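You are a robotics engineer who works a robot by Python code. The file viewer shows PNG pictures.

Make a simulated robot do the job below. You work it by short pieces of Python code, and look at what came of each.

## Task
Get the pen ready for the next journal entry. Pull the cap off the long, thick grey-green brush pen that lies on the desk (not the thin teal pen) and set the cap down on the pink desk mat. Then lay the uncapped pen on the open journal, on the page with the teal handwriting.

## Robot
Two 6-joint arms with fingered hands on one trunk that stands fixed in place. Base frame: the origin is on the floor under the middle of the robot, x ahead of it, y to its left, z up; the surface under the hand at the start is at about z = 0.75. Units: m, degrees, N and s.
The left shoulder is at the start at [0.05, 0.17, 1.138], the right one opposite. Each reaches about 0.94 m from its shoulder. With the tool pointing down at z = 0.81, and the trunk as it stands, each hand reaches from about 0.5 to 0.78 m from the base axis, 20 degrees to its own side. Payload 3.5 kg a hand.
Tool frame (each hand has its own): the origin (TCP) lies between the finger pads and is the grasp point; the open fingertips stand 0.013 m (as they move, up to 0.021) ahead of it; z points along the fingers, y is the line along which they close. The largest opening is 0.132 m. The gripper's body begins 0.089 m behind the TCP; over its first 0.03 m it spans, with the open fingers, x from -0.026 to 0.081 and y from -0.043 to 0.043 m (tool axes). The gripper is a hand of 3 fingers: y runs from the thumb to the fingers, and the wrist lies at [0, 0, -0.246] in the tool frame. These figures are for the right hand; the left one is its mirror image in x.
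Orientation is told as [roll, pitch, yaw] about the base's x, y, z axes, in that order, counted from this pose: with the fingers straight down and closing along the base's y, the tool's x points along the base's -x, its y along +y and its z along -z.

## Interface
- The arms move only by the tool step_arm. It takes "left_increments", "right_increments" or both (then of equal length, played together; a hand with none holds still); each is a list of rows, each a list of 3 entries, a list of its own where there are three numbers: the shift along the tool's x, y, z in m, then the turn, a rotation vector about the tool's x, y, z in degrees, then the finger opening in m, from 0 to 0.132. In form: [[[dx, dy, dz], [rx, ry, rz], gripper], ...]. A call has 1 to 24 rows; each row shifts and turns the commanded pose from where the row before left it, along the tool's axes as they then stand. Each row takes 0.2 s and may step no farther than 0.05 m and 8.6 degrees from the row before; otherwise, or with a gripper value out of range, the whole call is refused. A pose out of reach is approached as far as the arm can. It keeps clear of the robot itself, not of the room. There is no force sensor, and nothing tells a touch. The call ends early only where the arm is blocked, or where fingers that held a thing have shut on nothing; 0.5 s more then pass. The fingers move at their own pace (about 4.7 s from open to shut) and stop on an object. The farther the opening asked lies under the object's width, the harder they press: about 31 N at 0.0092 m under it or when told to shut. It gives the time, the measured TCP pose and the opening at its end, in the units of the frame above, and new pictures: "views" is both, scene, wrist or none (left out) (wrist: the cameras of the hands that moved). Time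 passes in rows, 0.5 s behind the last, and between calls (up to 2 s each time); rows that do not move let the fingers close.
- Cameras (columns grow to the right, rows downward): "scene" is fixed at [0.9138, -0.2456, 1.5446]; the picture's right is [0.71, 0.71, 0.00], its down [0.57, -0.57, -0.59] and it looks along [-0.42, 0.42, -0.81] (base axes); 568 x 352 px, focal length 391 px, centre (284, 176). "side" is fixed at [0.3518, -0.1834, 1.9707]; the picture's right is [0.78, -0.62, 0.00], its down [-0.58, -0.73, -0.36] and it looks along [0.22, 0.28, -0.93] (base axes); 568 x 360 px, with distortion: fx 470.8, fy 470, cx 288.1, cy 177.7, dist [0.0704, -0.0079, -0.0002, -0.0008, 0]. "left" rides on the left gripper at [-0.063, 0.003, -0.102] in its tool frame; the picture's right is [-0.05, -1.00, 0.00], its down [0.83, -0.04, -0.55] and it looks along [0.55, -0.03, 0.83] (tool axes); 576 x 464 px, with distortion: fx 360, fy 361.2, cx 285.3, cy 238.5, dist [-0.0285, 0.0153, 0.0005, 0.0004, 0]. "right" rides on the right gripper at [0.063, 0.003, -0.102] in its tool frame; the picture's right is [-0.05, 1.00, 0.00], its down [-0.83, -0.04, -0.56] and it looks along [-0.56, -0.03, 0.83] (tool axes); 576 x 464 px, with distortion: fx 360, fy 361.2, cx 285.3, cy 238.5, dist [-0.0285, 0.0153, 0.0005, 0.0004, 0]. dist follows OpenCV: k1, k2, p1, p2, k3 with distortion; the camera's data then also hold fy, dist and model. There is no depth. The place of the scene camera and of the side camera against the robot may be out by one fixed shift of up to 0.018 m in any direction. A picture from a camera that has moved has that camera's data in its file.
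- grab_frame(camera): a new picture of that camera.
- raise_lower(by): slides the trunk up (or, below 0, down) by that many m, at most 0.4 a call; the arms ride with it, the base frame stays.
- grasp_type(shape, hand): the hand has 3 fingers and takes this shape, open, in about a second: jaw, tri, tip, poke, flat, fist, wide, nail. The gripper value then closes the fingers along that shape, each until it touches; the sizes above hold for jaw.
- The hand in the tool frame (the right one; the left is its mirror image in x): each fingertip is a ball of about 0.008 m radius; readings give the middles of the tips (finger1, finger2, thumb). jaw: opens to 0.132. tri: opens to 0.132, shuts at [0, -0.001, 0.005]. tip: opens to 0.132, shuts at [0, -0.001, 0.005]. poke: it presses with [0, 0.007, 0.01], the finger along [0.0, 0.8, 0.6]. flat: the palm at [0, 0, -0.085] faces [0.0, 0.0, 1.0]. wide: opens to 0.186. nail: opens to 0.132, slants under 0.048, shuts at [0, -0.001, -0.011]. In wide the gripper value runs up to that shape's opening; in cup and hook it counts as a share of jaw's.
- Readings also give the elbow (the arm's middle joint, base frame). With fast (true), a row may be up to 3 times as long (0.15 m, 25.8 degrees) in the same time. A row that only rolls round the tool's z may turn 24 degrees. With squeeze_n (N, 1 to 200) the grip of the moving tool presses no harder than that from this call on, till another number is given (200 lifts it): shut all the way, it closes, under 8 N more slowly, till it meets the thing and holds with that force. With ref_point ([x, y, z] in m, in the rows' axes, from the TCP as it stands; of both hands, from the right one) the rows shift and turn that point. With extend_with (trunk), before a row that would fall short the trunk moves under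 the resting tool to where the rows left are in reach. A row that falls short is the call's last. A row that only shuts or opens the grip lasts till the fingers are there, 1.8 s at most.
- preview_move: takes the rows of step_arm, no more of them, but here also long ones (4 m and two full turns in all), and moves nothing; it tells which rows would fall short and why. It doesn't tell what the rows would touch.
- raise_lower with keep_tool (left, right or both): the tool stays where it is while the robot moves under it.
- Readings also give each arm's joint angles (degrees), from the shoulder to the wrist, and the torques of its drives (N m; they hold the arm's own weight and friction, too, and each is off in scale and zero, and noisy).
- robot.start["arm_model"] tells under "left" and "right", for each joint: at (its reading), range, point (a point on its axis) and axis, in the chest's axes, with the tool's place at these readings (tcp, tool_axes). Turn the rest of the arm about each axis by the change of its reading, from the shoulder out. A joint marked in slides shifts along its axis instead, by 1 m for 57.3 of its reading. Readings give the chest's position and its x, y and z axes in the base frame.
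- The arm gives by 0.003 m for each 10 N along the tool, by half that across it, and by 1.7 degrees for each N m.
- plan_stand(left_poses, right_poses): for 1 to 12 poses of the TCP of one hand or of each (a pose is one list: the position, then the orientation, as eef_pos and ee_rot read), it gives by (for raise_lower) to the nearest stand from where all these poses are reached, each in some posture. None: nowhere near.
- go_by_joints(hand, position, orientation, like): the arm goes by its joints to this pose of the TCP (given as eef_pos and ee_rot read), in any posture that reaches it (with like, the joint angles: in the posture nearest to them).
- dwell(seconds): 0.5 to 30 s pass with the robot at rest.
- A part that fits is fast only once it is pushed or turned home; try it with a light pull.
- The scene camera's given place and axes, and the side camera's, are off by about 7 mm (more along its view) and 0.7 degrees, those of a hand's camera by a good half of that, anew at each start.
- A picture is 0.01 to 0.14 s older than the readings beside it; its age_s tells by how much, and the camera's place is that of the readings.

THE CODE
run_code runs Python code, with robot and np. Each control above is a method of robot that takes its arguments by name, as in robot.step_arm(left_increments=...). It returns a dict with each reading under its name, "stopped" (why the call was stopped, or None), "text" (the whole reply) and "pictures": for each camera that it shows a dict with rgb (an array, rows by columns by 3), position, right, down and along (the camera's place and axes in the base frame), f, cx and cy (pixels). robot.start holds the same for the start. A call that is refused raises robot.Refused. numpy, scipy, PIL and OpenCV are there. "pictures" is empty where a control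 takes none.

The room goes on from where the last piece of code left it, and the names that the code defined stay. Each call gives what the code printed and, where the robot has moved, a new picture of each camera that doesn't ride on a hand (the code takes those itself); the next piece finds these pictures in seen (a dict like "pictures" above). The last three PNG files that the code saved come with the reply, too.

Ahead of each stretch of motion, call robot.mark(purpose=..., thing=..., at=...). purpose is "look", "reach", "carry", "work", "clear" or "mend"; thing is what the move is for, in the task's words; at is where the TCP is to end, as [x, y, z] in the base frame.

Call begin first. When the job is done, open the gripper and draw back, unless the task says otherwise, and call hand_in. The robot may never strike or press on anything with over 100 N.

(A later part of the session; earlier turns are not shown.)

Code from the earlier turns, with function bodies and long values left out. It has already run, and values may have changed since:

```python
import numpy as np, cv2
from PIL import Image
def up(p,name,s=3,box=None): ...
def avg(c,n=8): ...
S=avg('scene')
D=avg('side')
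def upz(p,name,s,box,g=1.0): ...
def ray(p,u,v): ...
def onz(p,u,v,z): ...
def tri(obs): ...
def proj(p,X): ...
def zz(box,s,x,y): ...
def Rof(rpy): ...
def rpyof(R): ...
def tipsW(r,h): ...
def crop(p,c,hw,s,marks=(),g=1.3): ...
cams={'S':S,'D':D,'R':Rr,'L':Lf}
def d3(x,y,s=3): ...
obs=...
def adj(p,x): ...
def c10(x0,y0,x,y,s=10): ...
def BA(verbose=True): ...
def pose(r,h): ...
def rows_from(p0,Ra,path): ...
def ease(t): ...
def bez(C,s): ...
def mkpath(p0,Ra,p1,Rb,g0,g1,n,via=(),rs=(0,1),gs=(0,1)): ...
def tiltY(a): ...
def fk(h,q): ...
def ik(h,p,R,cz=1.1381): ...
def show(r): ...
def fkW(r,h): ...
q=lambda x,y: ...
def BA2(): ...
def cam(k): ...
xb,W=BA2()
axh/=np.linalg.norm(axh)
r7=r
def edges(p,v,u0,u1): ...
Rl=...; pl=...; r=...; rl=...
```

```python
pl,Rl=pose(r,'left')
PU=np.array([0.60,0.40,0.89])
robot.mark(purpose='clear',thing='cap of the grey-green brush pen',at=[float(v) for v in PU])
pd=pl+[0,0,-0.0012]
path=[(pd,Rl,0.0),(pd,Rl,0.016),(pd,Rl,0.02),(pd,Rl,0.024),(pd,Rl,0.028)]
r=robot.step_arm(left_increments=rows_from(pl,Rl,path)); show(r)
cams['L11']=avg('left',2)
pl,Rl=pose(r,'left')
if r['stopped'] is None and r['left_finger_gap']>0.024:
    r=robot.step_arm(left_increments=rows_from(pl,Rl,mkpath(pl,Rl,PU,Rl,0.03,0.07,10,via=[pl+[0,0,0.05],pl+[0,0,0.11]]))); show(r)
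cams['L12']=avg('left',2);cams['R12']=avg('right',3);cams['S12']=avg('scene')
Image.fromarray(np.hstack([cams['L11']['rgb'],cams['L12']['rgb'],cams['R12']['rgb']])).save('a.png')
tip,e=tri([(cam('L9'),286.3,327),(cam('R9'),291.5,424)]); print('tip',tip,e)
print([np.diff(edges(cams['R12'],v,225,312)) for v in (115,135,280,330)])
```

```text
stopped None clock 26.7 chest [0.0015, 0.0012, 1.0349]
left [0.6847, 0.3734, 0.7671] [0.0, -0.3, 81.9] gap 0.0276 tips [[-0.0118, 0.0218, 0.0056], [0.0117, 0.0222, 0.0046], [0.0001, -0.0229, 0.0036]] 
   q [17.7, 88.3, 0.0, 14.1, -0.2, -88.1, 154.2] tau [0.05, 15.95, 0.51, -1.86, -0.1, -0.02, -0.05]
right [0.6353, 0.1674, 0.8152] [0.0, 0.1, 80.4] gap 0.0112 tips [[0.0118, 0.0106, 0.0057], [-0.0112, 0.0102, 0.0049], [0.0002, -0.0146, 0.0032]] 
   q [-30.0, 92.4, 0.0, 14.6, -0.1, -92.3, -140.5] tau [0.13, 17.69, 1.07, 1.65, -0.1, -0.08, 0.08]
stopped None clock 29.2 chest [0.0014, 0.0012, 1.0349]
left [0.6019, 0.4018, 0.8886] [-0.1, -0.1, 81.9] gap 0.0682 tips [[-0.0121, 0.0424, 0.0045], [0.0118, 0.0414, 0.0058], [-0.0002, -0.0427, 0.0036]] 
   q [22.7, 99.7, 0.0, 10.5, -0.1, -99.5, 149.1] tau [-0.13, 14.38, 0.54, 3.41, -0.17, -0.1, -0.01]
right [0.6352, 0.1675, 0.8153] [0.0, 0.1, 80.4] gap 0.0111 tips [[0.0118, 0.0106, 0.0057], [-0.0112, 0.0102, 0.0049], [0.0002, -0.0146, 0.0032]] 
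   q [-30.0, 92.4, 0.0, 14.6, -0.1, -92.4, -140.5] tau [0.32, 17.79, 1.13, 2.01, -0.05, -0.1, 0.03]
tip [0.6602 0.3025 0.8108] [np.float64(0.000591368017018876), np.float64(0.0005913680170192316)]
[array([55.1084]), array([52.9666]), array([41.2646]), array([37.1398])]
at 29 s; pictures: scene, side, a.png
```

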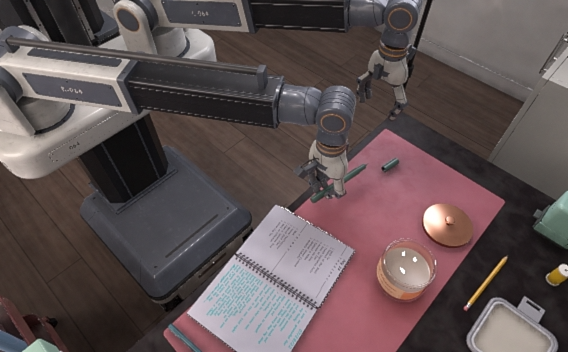

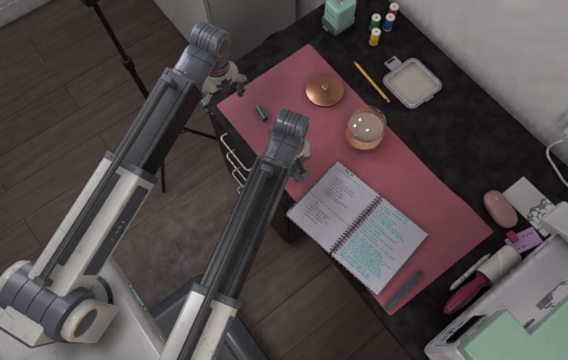

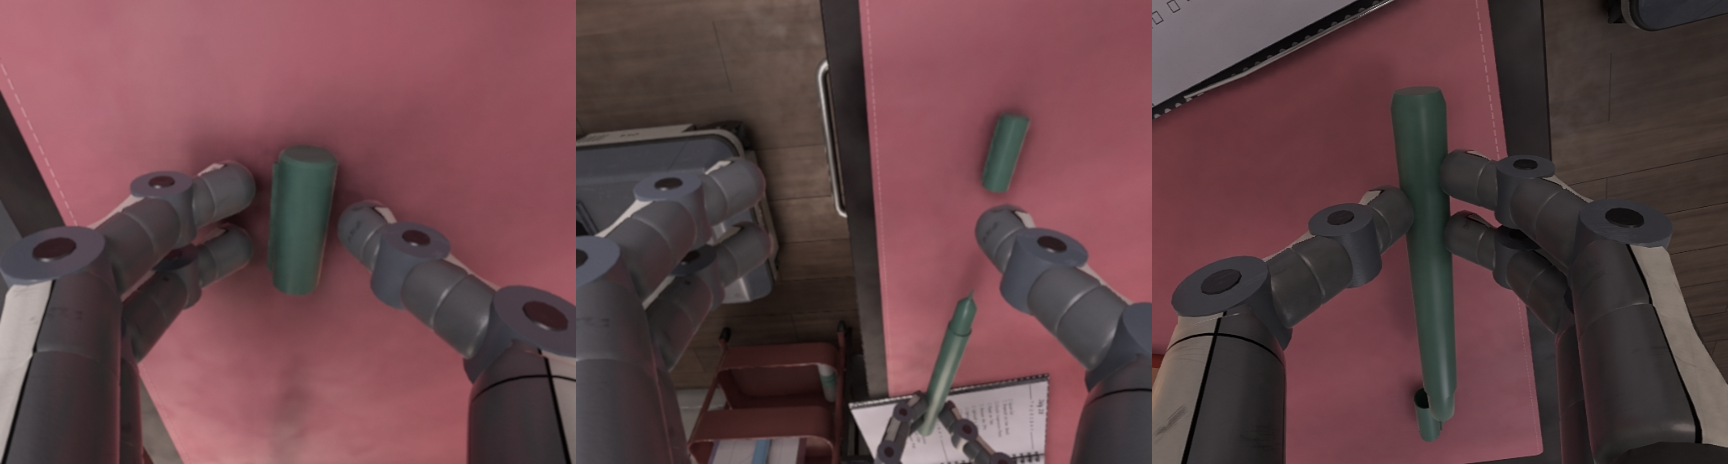

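```python
ctr=np.mean([W[k] for k in ('jNR','jFR','jNM','jFM')],0); RP=Rof([0,0,20])
PP=ctr+RP[:,0]*0.05+[0,-0.002,0]; PP[2]=0.7735; print(ctr,PP)
pr,Rr_=pose(r,'right')
robot.mark(purpose='carry',thing='uncapped grey-green brush pen',at=[float(v) for v in PP])
Ph=PP+[0,0,0.005]
path=mkpath(pr,Rr_,Ph,RP,0,0,20,via=[pr+[0,-0.12,0.015],Ph+[0,0,0.06],Ph+[0,0,0.025]],rs=(0,.8))
rr=rows_from(pr,Rr_,path); print(max(np.linalg.norm(x[0]) for x in rr),max(np.linalg.norm(x[1]) for x in rr))
pv=robot.preview_move(right_increments=rr)['text']; print(pv)
if pv.startswith('every'):
    r=robot.step_arm(right_increments=rr); show(r); r13=r
    cams['R13']=avg('right',3);cams['S13']=avg('scene')
    upz(cams['R13'],'a.png',3,(0,0,576,464),1.2)
    Image.fromarray(crop(cams['S13'],(250,285),65,7)).save('b.png')
```

```text
[ 0.6987 -0.1234  0.7598] [ 0.6517 -0.1425  0.7735]
0.034449659092688455 5.633014804270503
every row is in reach
right fingertips at the last pose, as now bent (base frame): [[0.638, -0.136, 0.774], [0.66, -0.128, 0.774], [0.657, -0.156, 0.776]]
stopped None clock 33.7 chest [0.0014, 0.0008, 1.0349]
left [0.5997, 0.4018, 0.8885] [0.1, -0.1, 81.9] gap 0.0683 tips [[-0.0121, 0.0424, 0.0045], [0.0118, 0.0414, 0.0058], [-0.0002, -0.0427, 0.0036]] 
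   q [22.7, 99.7, 0.0, 10.5, -0.2, -99.5, 149.1] tau [0.04, 14.47, 0.49, 3.39, -0.13, -0.05, -0.05]
right [0.6522, -0.1442, 0.7801] [0.2, 0.0, 20.1] gap 0.0111 tips [[0.0118, 0.0106, 0.0057], [-0.0112, 0.0102, 0.0049], [0.0002, -0.0146, 0.0032]] 
   q [-2.5, 89.2, 0.0, 10.4, 0.2, -89.1, -107.6] tau [0.48, 15.73, 0.96, 0.1, -0.07, -0.07, 0.03]
at 34 s; pictures: scene, side, a.png, b.png
```

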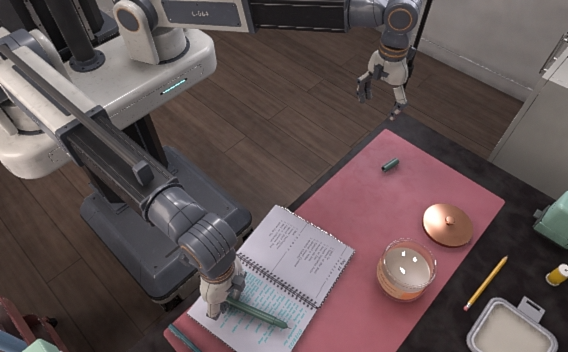

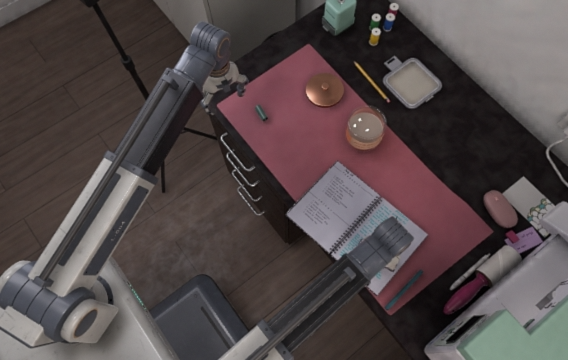

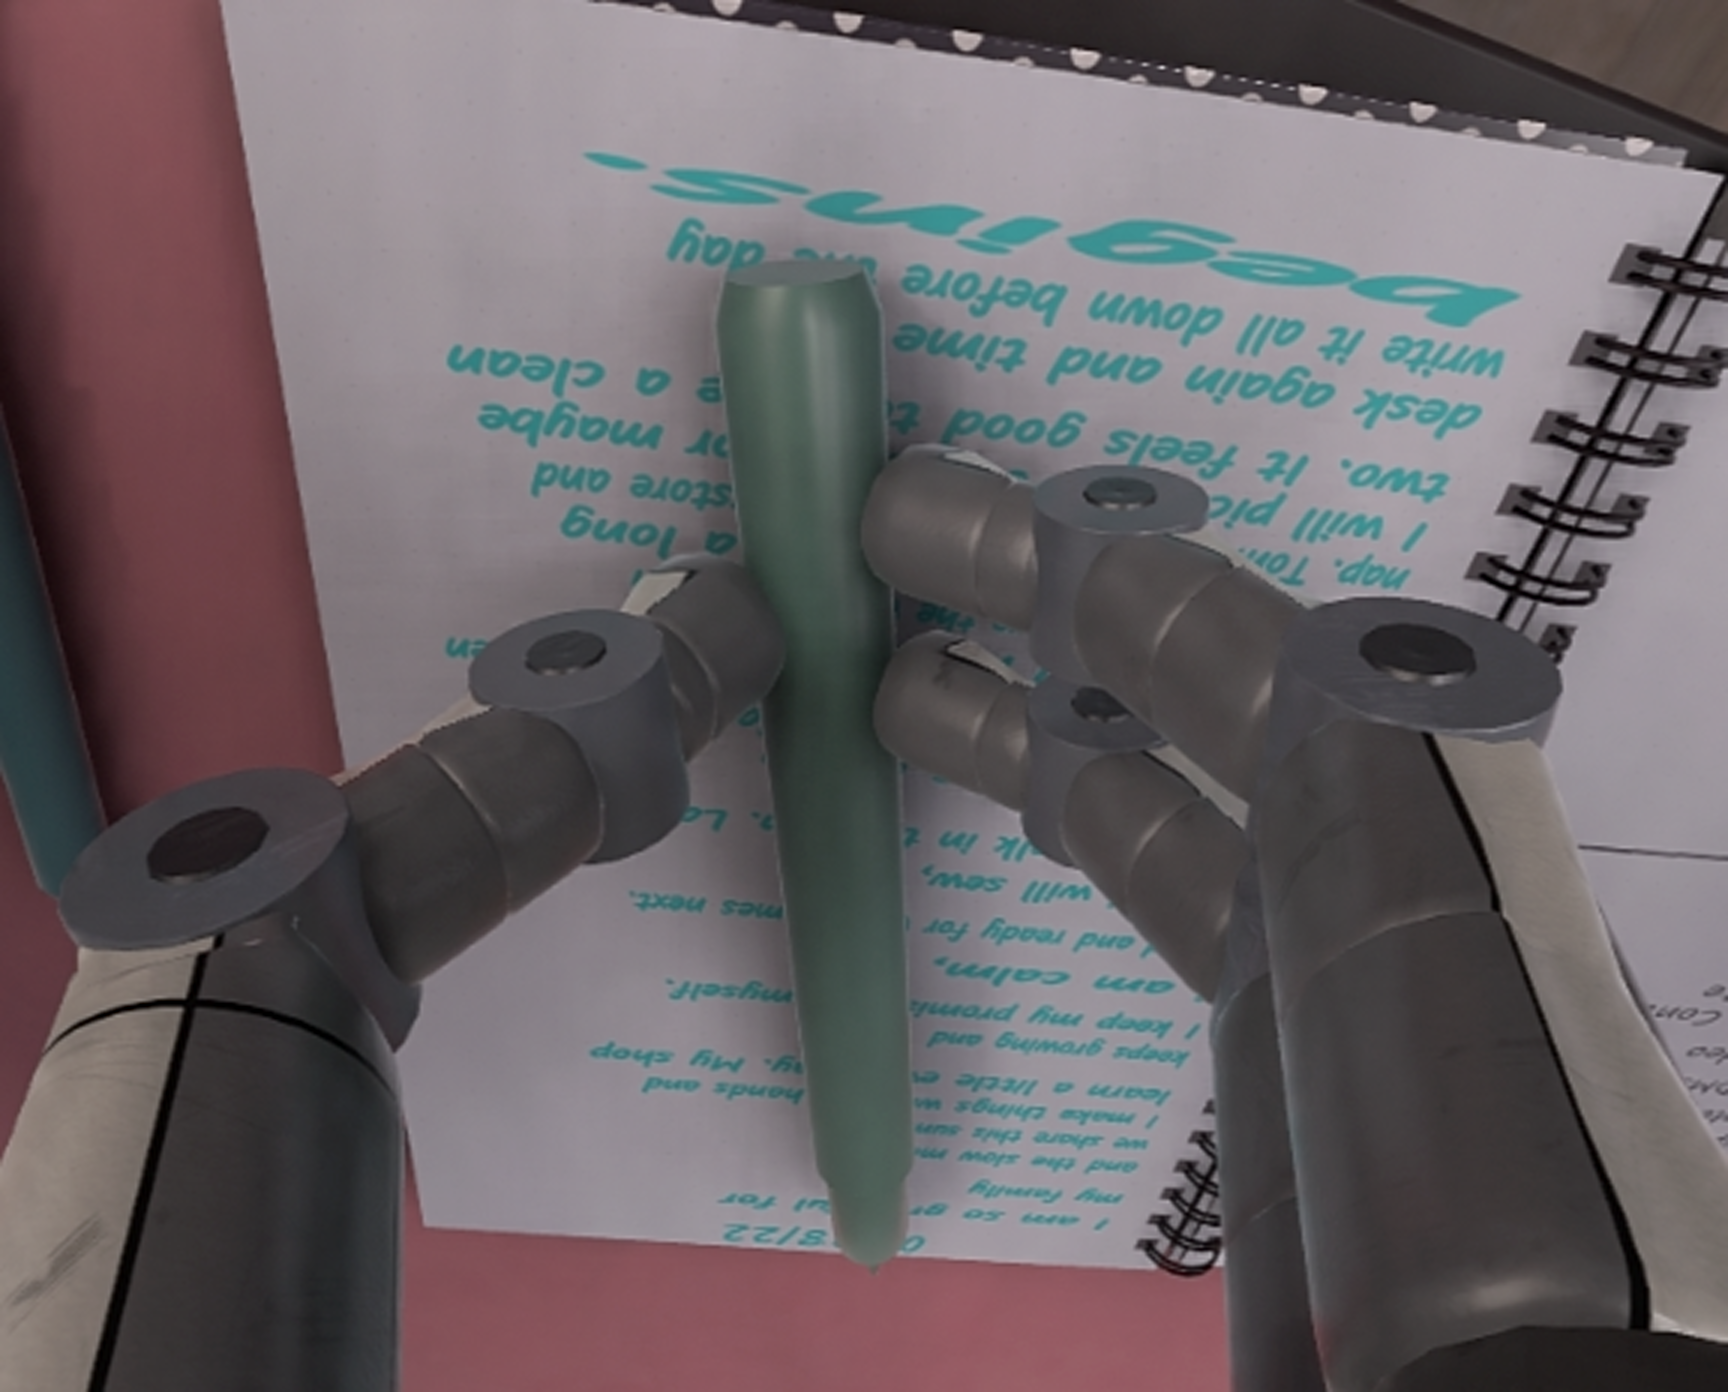

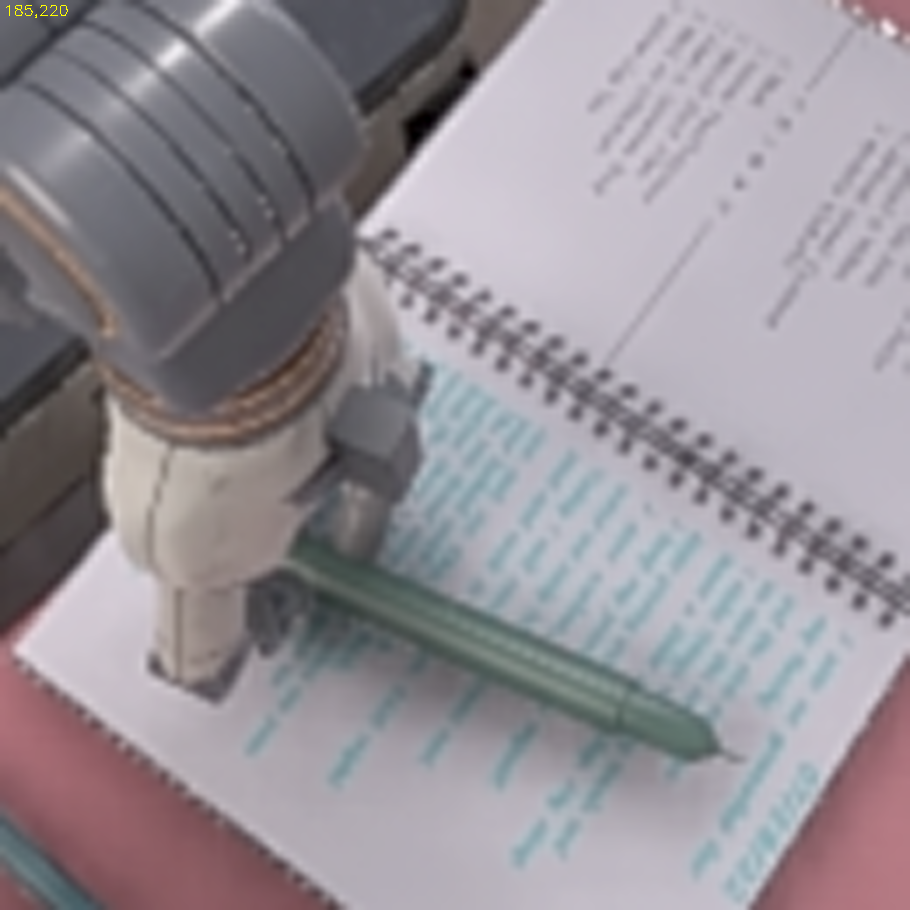

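```python
for n,uv in (('dash',d3(615,161)),('jFR',d3(425,1226)),('jNM',d3(1720,173))):
    print(n,tri([(cam(c),*u) for c,u in obs[n].items() if c[0]=='R']+[(cam('R13'),*uv)]),onz(cam('R13'),*uv,.7595),W[n])
print(tri([(cam('R13'),*d3(875,1273)),(cam('S13'),*c10(185,220,746,761,7))]))
print(fkW(r13,'right'),fkW(r7,'right'),r7['right_eef_pos'])
```

```text
dash (array([ 0.6144, -0.1763,  0.7603]), [np.float64(0.0003988945352751386), np.float64(0.0005582600073369446), np.float64(0.00035809832239873515)]) [ 0.6144 -0.1767  0.7595] [ 0.6151 -0.1763  0.7596]
jFR (array([ 0.815 , -0.1811,  0.759 ]), [np.float64(0.0008022390284224291), np.float64(0.0010484865468439878), np.float64(0.0004450942532169351)]) [ 0.8132 -0.1809  0.7595] [ 0.814  -0.1807  0.7604]
jNM (array([ 0.5822, -0.0661,  0.7581]), [np.float64(0.0007111932065572402), np.float64(0.0007380173841063035), np.float64(0.00010497051541104093)]) [ 0.5824 -0.0673  0.7595] [ 0.5822 -0.0661  0.7595]
(array([ 0.7809, -0.0966,  0.7738]), [np.float64(0.0008121377798623889), np.float64(0.0008121377798623423)])
(array([ 0.6516, -0.1425,  0.7807]), array([ 0.1697, -0.147 , 20.0911])) (array([0.6346, 0.1673, 0.8174]), array([-0.0541,  0.0903, 80.4901])) [0.6353, 0.1673, 0.8153]
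at 34 s; pictures: none, as the robot has not moved
```

```python
pr,Rr_=pose(r,'right')
r=robot.step_arm(right_increments=rows_from(pr,Rr_,[(pr+[0,0,-d],Rr_,0) for d in (.003,.0053,.0065)])); show(r)
pr,Rr_=pose(r,'right'); PE=np.array([0.57,-0.19,0.93])
robot.mark(purpose='clear',thing='uncapped grey-green brush pen',at=[float(v) for v in PE])
r=robot.step_arm(right_increments=rows_from(pr,Rr_,[(pr,Rr_,g) for g in (.013,.017,.022,.028)])); show(r)
cams['R14']=avg('right',2); upz(cams['R14'],'a.png',2,(0,0,576,464),1.2)
```

```text
stopped None clock 34.4 chest [0.001, 0.001, 1.035]
left [0.5993, 0.402, 0.8887] [0.1, -0.1, 81.9] gap 0.0683 tips [[-0.0121, 0.0424, 0.0045], [0.0118, 0.0414, 0.0058], [-0.0002, -0.0427, 0.0036]] 
   q [22.7, 99.6, 0.0, 10.5, -0.2, -99.5, 149.1] tau [0.04, 14.04, 0.5, 3.31, -0.12, -0.03, -0.04]
right [0.6527, -0.1429, 0.7773] [0.2, 0.0, 20.1] gap 0.0112 tips [[0.0118, 0.0106, 0.0057], [-0.0112, 0.0102, 0.0049], [0.0002, -0.0146, 0.0032]] 
   q [-2.5, 88.9, 0.0, 10.4, 0.2, -88.8, -107.5] tau [0.96, 10.61, 1.14, 0.89, -0.17, 0.12, -0.02]
stopped None clock 36.3 chest [0.0015, 0.0008, 1.0348]
left [0.5997, 0.4018, 0.8884] [0.1, -0.1, 81.9] gap 0.0683 tips [[-0.0121, 0.0424, 0.0045], [0.0118, 0.0414, 0.0058], [-0.0002, -0.0427, 0.0036]] 
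   q [22.7, 99.7, 0.0, 10.5, -0.2, -99.5, 149.1] tau [0.08, 14.54, 0.55, 3.37, -0.11, -0.04, -0.05]
right [0.6529, -0.1429, 0.7739] [0.3, 0.0, 20.1] gap 0.027 tips [[0.0118, 0.0167, 0.0029], [-0.0126, 0.0159, 0.0027], [0.0003, -0.0154, 0.0008]] 
   q [-2.5, 88.6, 0.0, 10.4, 0.2, -88.5, -107.6] tau [0.44, 15.37, 0.89, 0.32, -0.09, -0.01, 0.04]
at 36 s; pictures: scene, side, a.png
```

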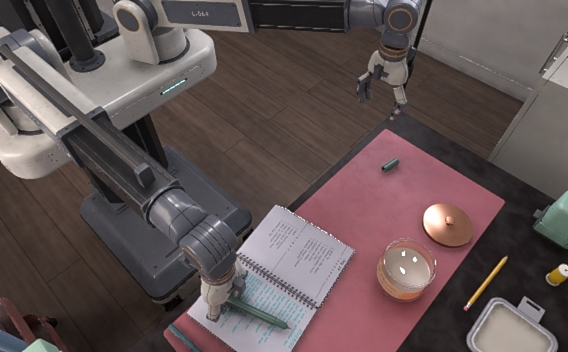

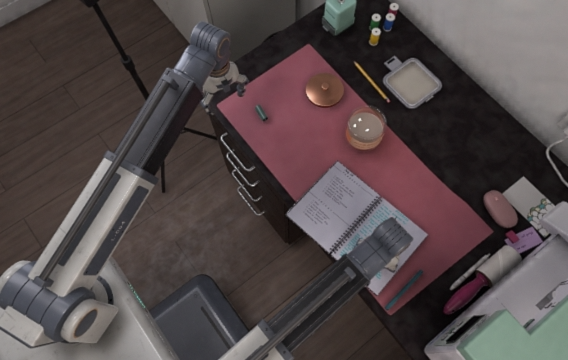

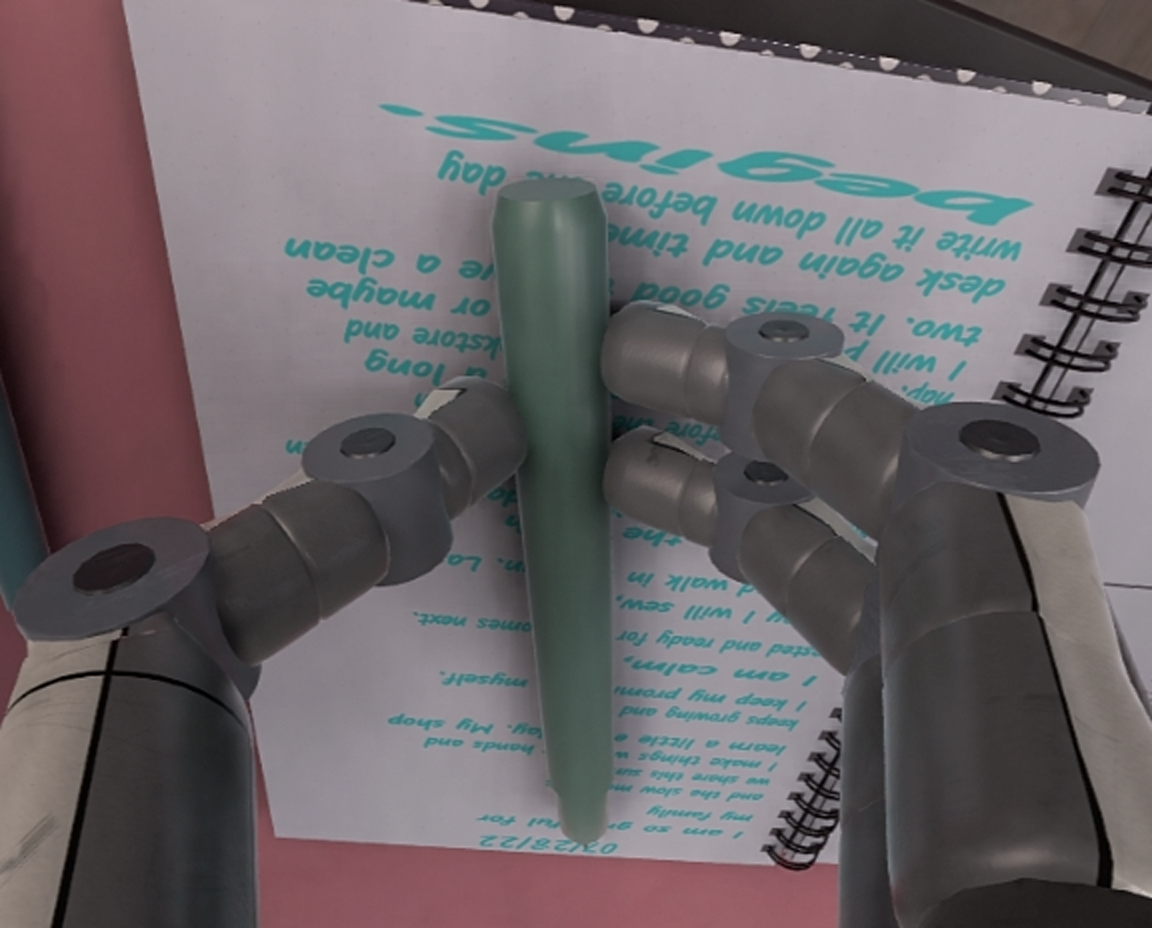

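```python
pr,Rr_=pose(r,'right')
r=robot.step_arm(right_increments=rows_from(pr,Rr_,[(pr+[0,0,d],Rr_,.028) for d in (.0015,.003,.005)])); show(r)
a=robot.grab_frame(camera='right')['pictures']['right']; cams['R15']=a; upz(a,'a.png',2,(0,0,576,464),1.2)
```

```text
stopped None clock 37.5 chest [0.0014, 0.0008, 1.0349]
left [0.5997, 0.4019, 0.8886] [0.1, -0.1, 81.9] gap 0.0683 tips [[-0.0121, 0.0424, 0.0045], [0.0118, 0.0414, 0.0058], [-0.0002, -0.0427, 0.0036]] 
   q [22.7, 99.7, 0.0, 10.5, -0.2, -99.5, 149.1] tau [0.07, 14.38, 0.54, 3.27, -0.11, -0.02, -0.03]
right [0.6524, -0.1413, 0.7782] [0.2, 0.0, 20.1] gap 0.0275 tips [[0.0125, 0.0218, 0.0058], [-0.0114, 0.0227, 0.0056], [-0.0001, -0.0239, 0.0058]] 
   q [-2.6, 89.1, 0.0, 10.4, 0.2, -88.9, -107.5] tau [0.85, 16.47, 1.12, 0.37, -0.02, -0.18, -0.02]
at 38 s; pictures: scene, side, a.png
```

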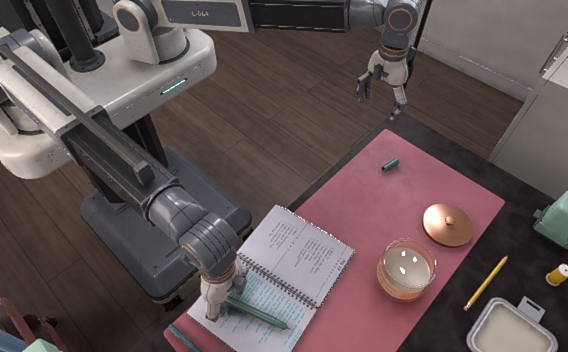

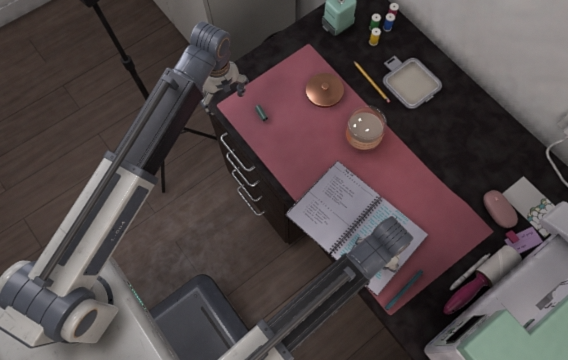

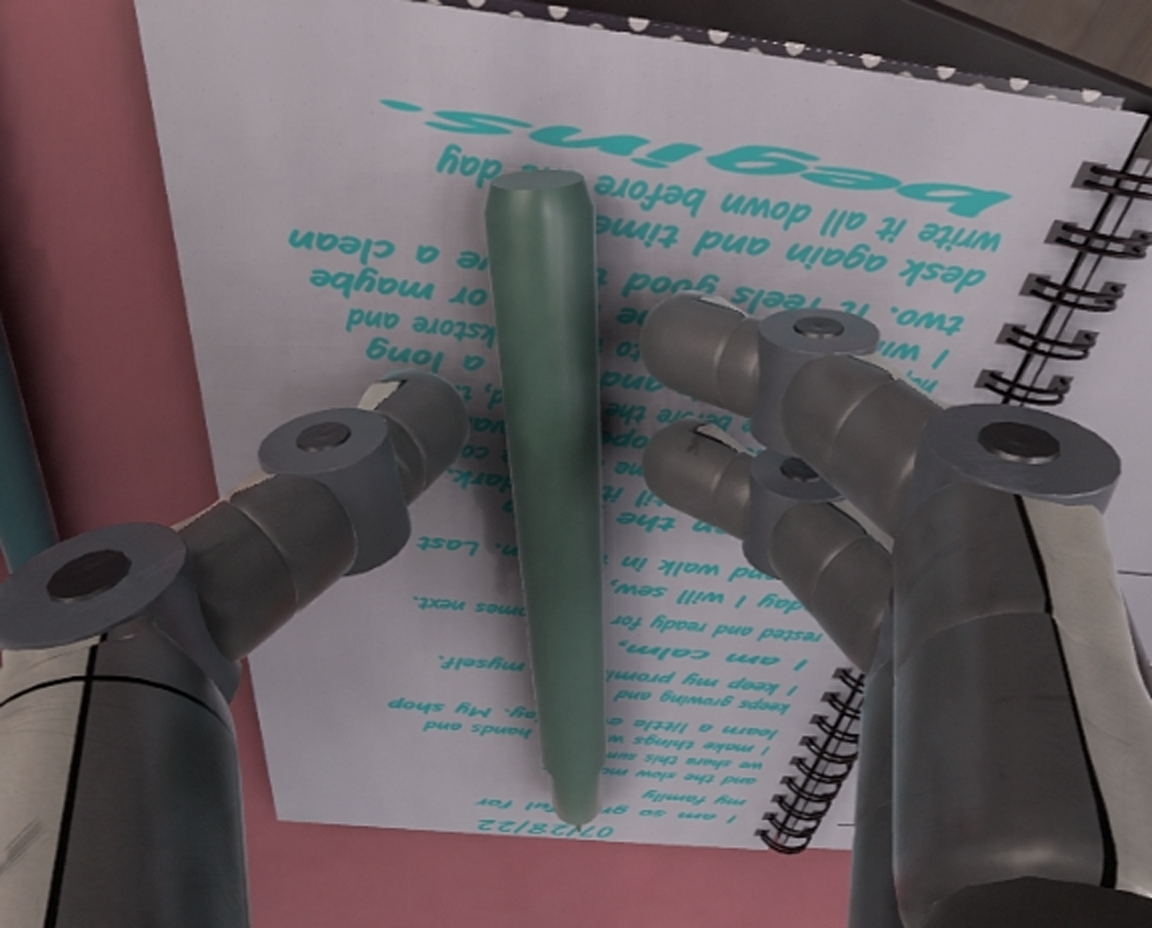

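```python
b=robot.grab_frame(camera='right')['pictures']['right']
print('diff',np.abs(cv2.blur(b['rgb'],(3,3)).astype(float)-cv2.blur(a['rgb'],(3,3)))[80:420,235:310].mean())
pr,Rr_=pose(r,'right')
r=robot.step_arm(right_increments=rows_from(pr,Rr_,mkpath(pr,Rr_,PE,Rr_,0.028,0.075,11,via=[pr+[0,0,0.06],pr+[0,0,0.13]],gs=(.1,1)))); show(r)
cams['SE']=avg('scene');cams['DE']=avg('side');cams['RE']=avg('right',3)
upz(cams['RE'],'a.png',2.5,(0,0,576,464),1.2)
Image.fromarray(cv2.resize(np.vstack([np.hstack([S['rgb'],cams['SE']['rgb']]),np.hstack([D['rgb'],cams['DE']['rgb']])]),None,fx=1.6,fy=1.6,interpolation=cv2.INTER_CUBIC)).save('b.png')
```

```text
diff 6.498797385620915
stopped None clock 40.2 chest [0.0014, 0.0008, 1.0349]
left [0.5997, 0.4018, 0.8886] [0.1, -0.1, 81.9] gap 0.0683 tips [[-0.0121, 0.0424, 0.0045], [0.0118, 0.0414, 0.0058], [-0.0002, -0.0427, 0.0036]] 
   q [22.7, 99.7, 0.0, 10.5, -0.2, -99.5, 149.1] tau [-0.01, 14.35, 0.52, 3.06, -0.12, -0.02, -0.05]
right [0.5697, -0.1909, 0.9298] [0.2, -0.1, 20.1] gap 0.0729 tips [[0.0125, 0.0453, 0.0055], [-0.0124, 0.0448, 0.0054], [0.0002, -0.0458, 0.0043]] 
   q [2.5, 105.3, 0.0, 6.7, 0.2, -105.2, -112.4] tau [0.87, 13.97, 1.21, 6.89, -0.07, -0.15, 0.03]
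at 40 s; pictures: scene, side, a.png, b.png
```

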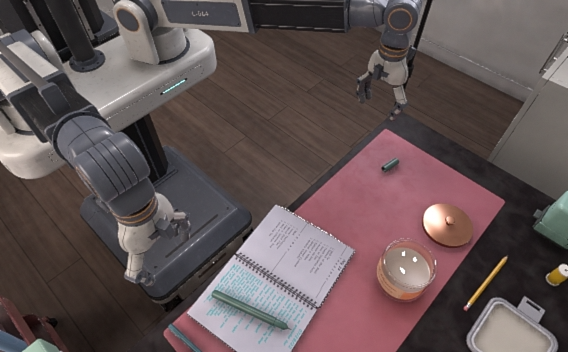

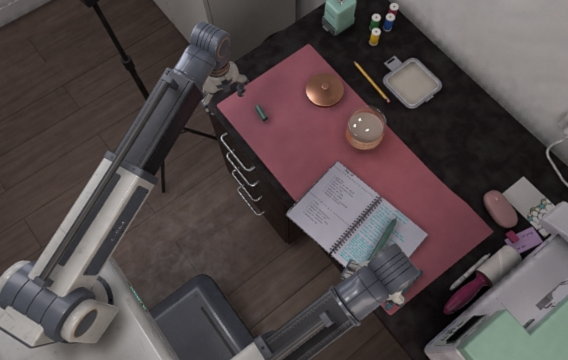

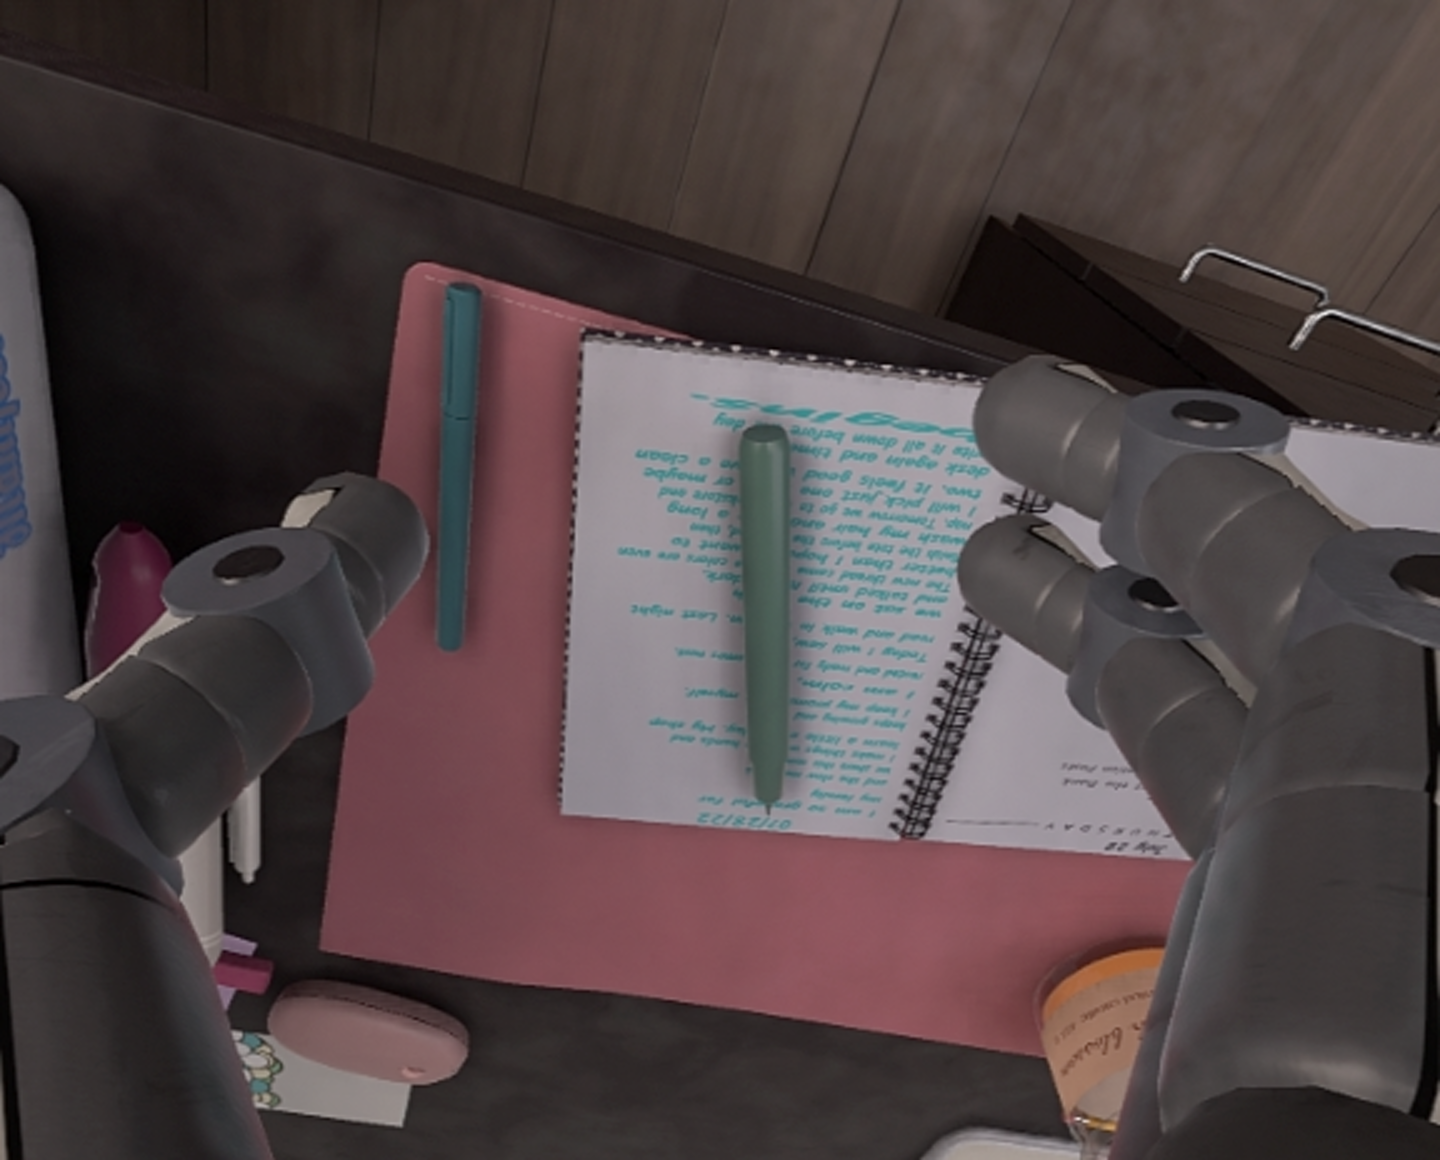

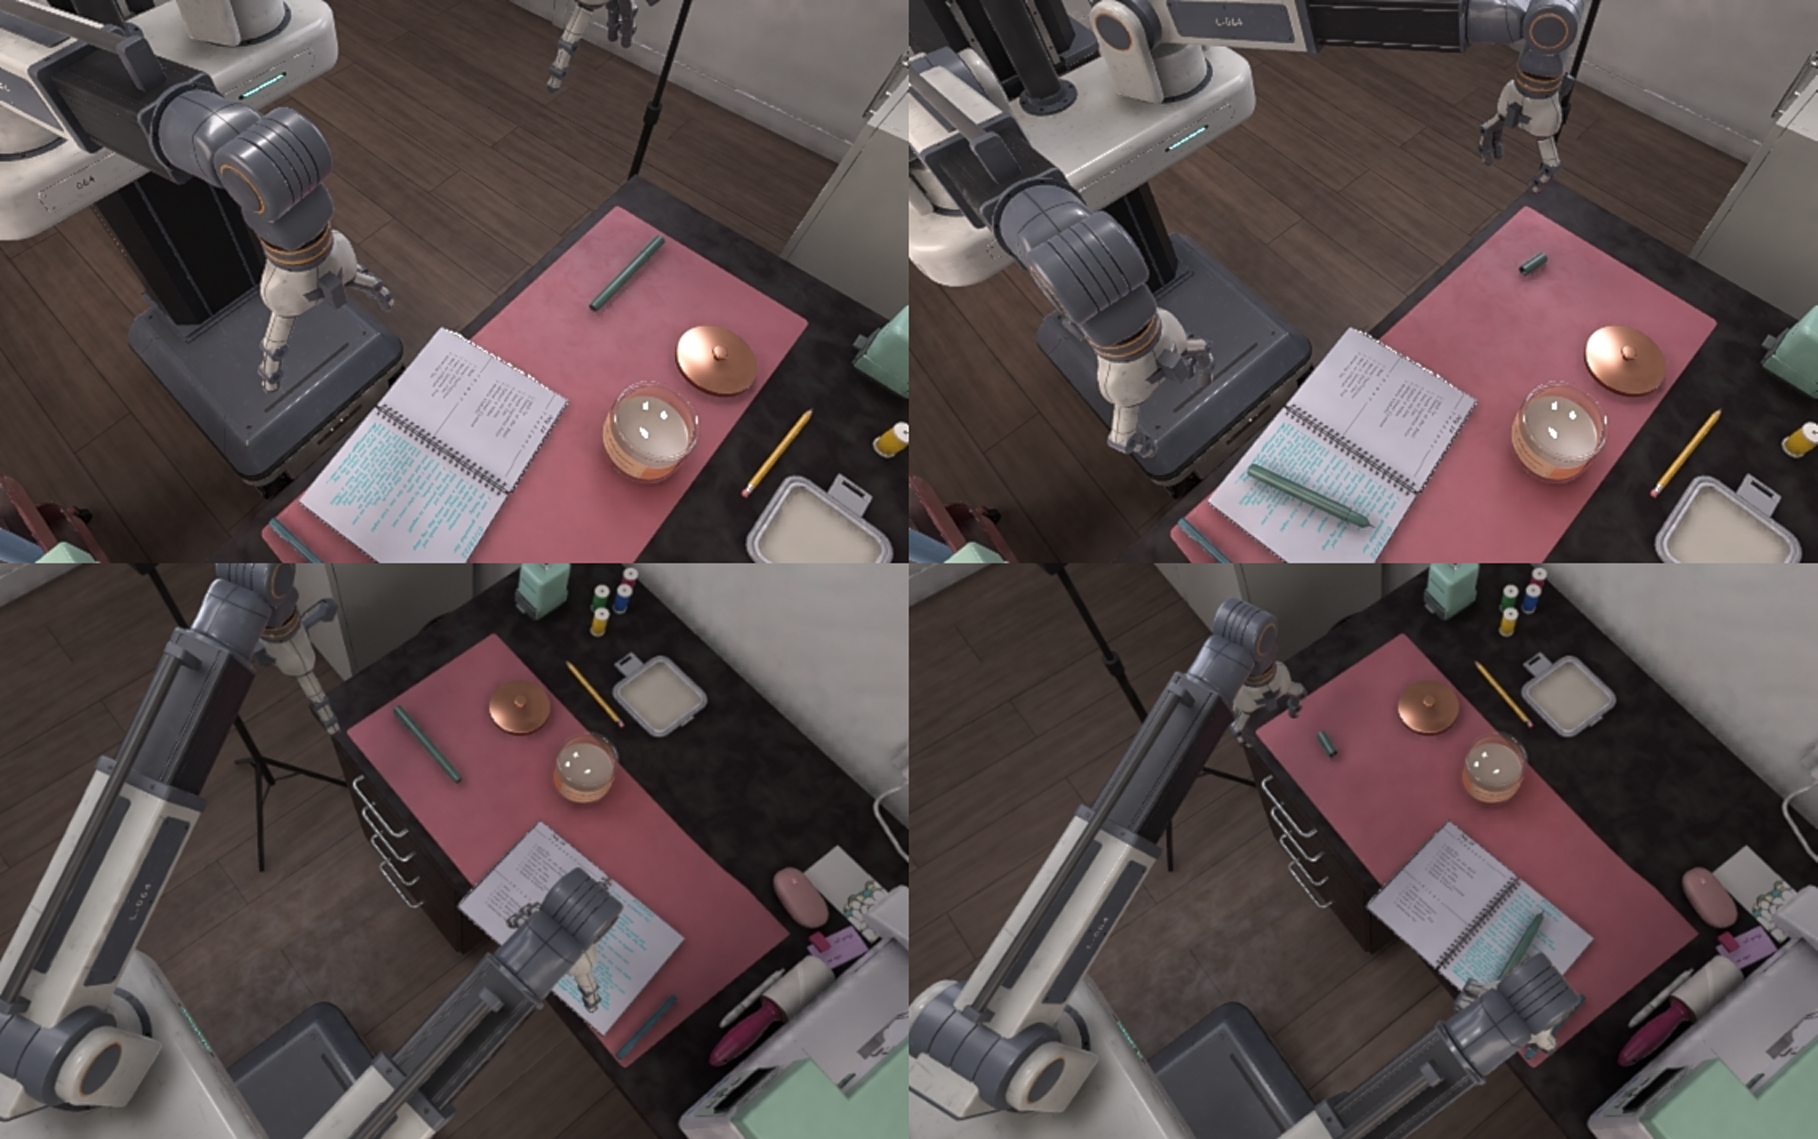

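```python
print(onz(cam('R15'),*d3(538,180,2),.768),onz(cam('RE'),*q(763,433),.768))
print(onz(cam('R15'),*d3(579,832,2),.768),onz(cam('RE'),*q(768,815),.768))
```

```text
[ 0.619  -0.1528  0.768 ] [ 0.6182 -0.1536  0.768 ]
[ 0.7852 -0.0951  0.768 ] [ 0.7827 -0.0959  0.768 ]
at 40 s; pictures: none, as the robot has not moved
```

Request:
hand_in()

```text
Handed in.
```

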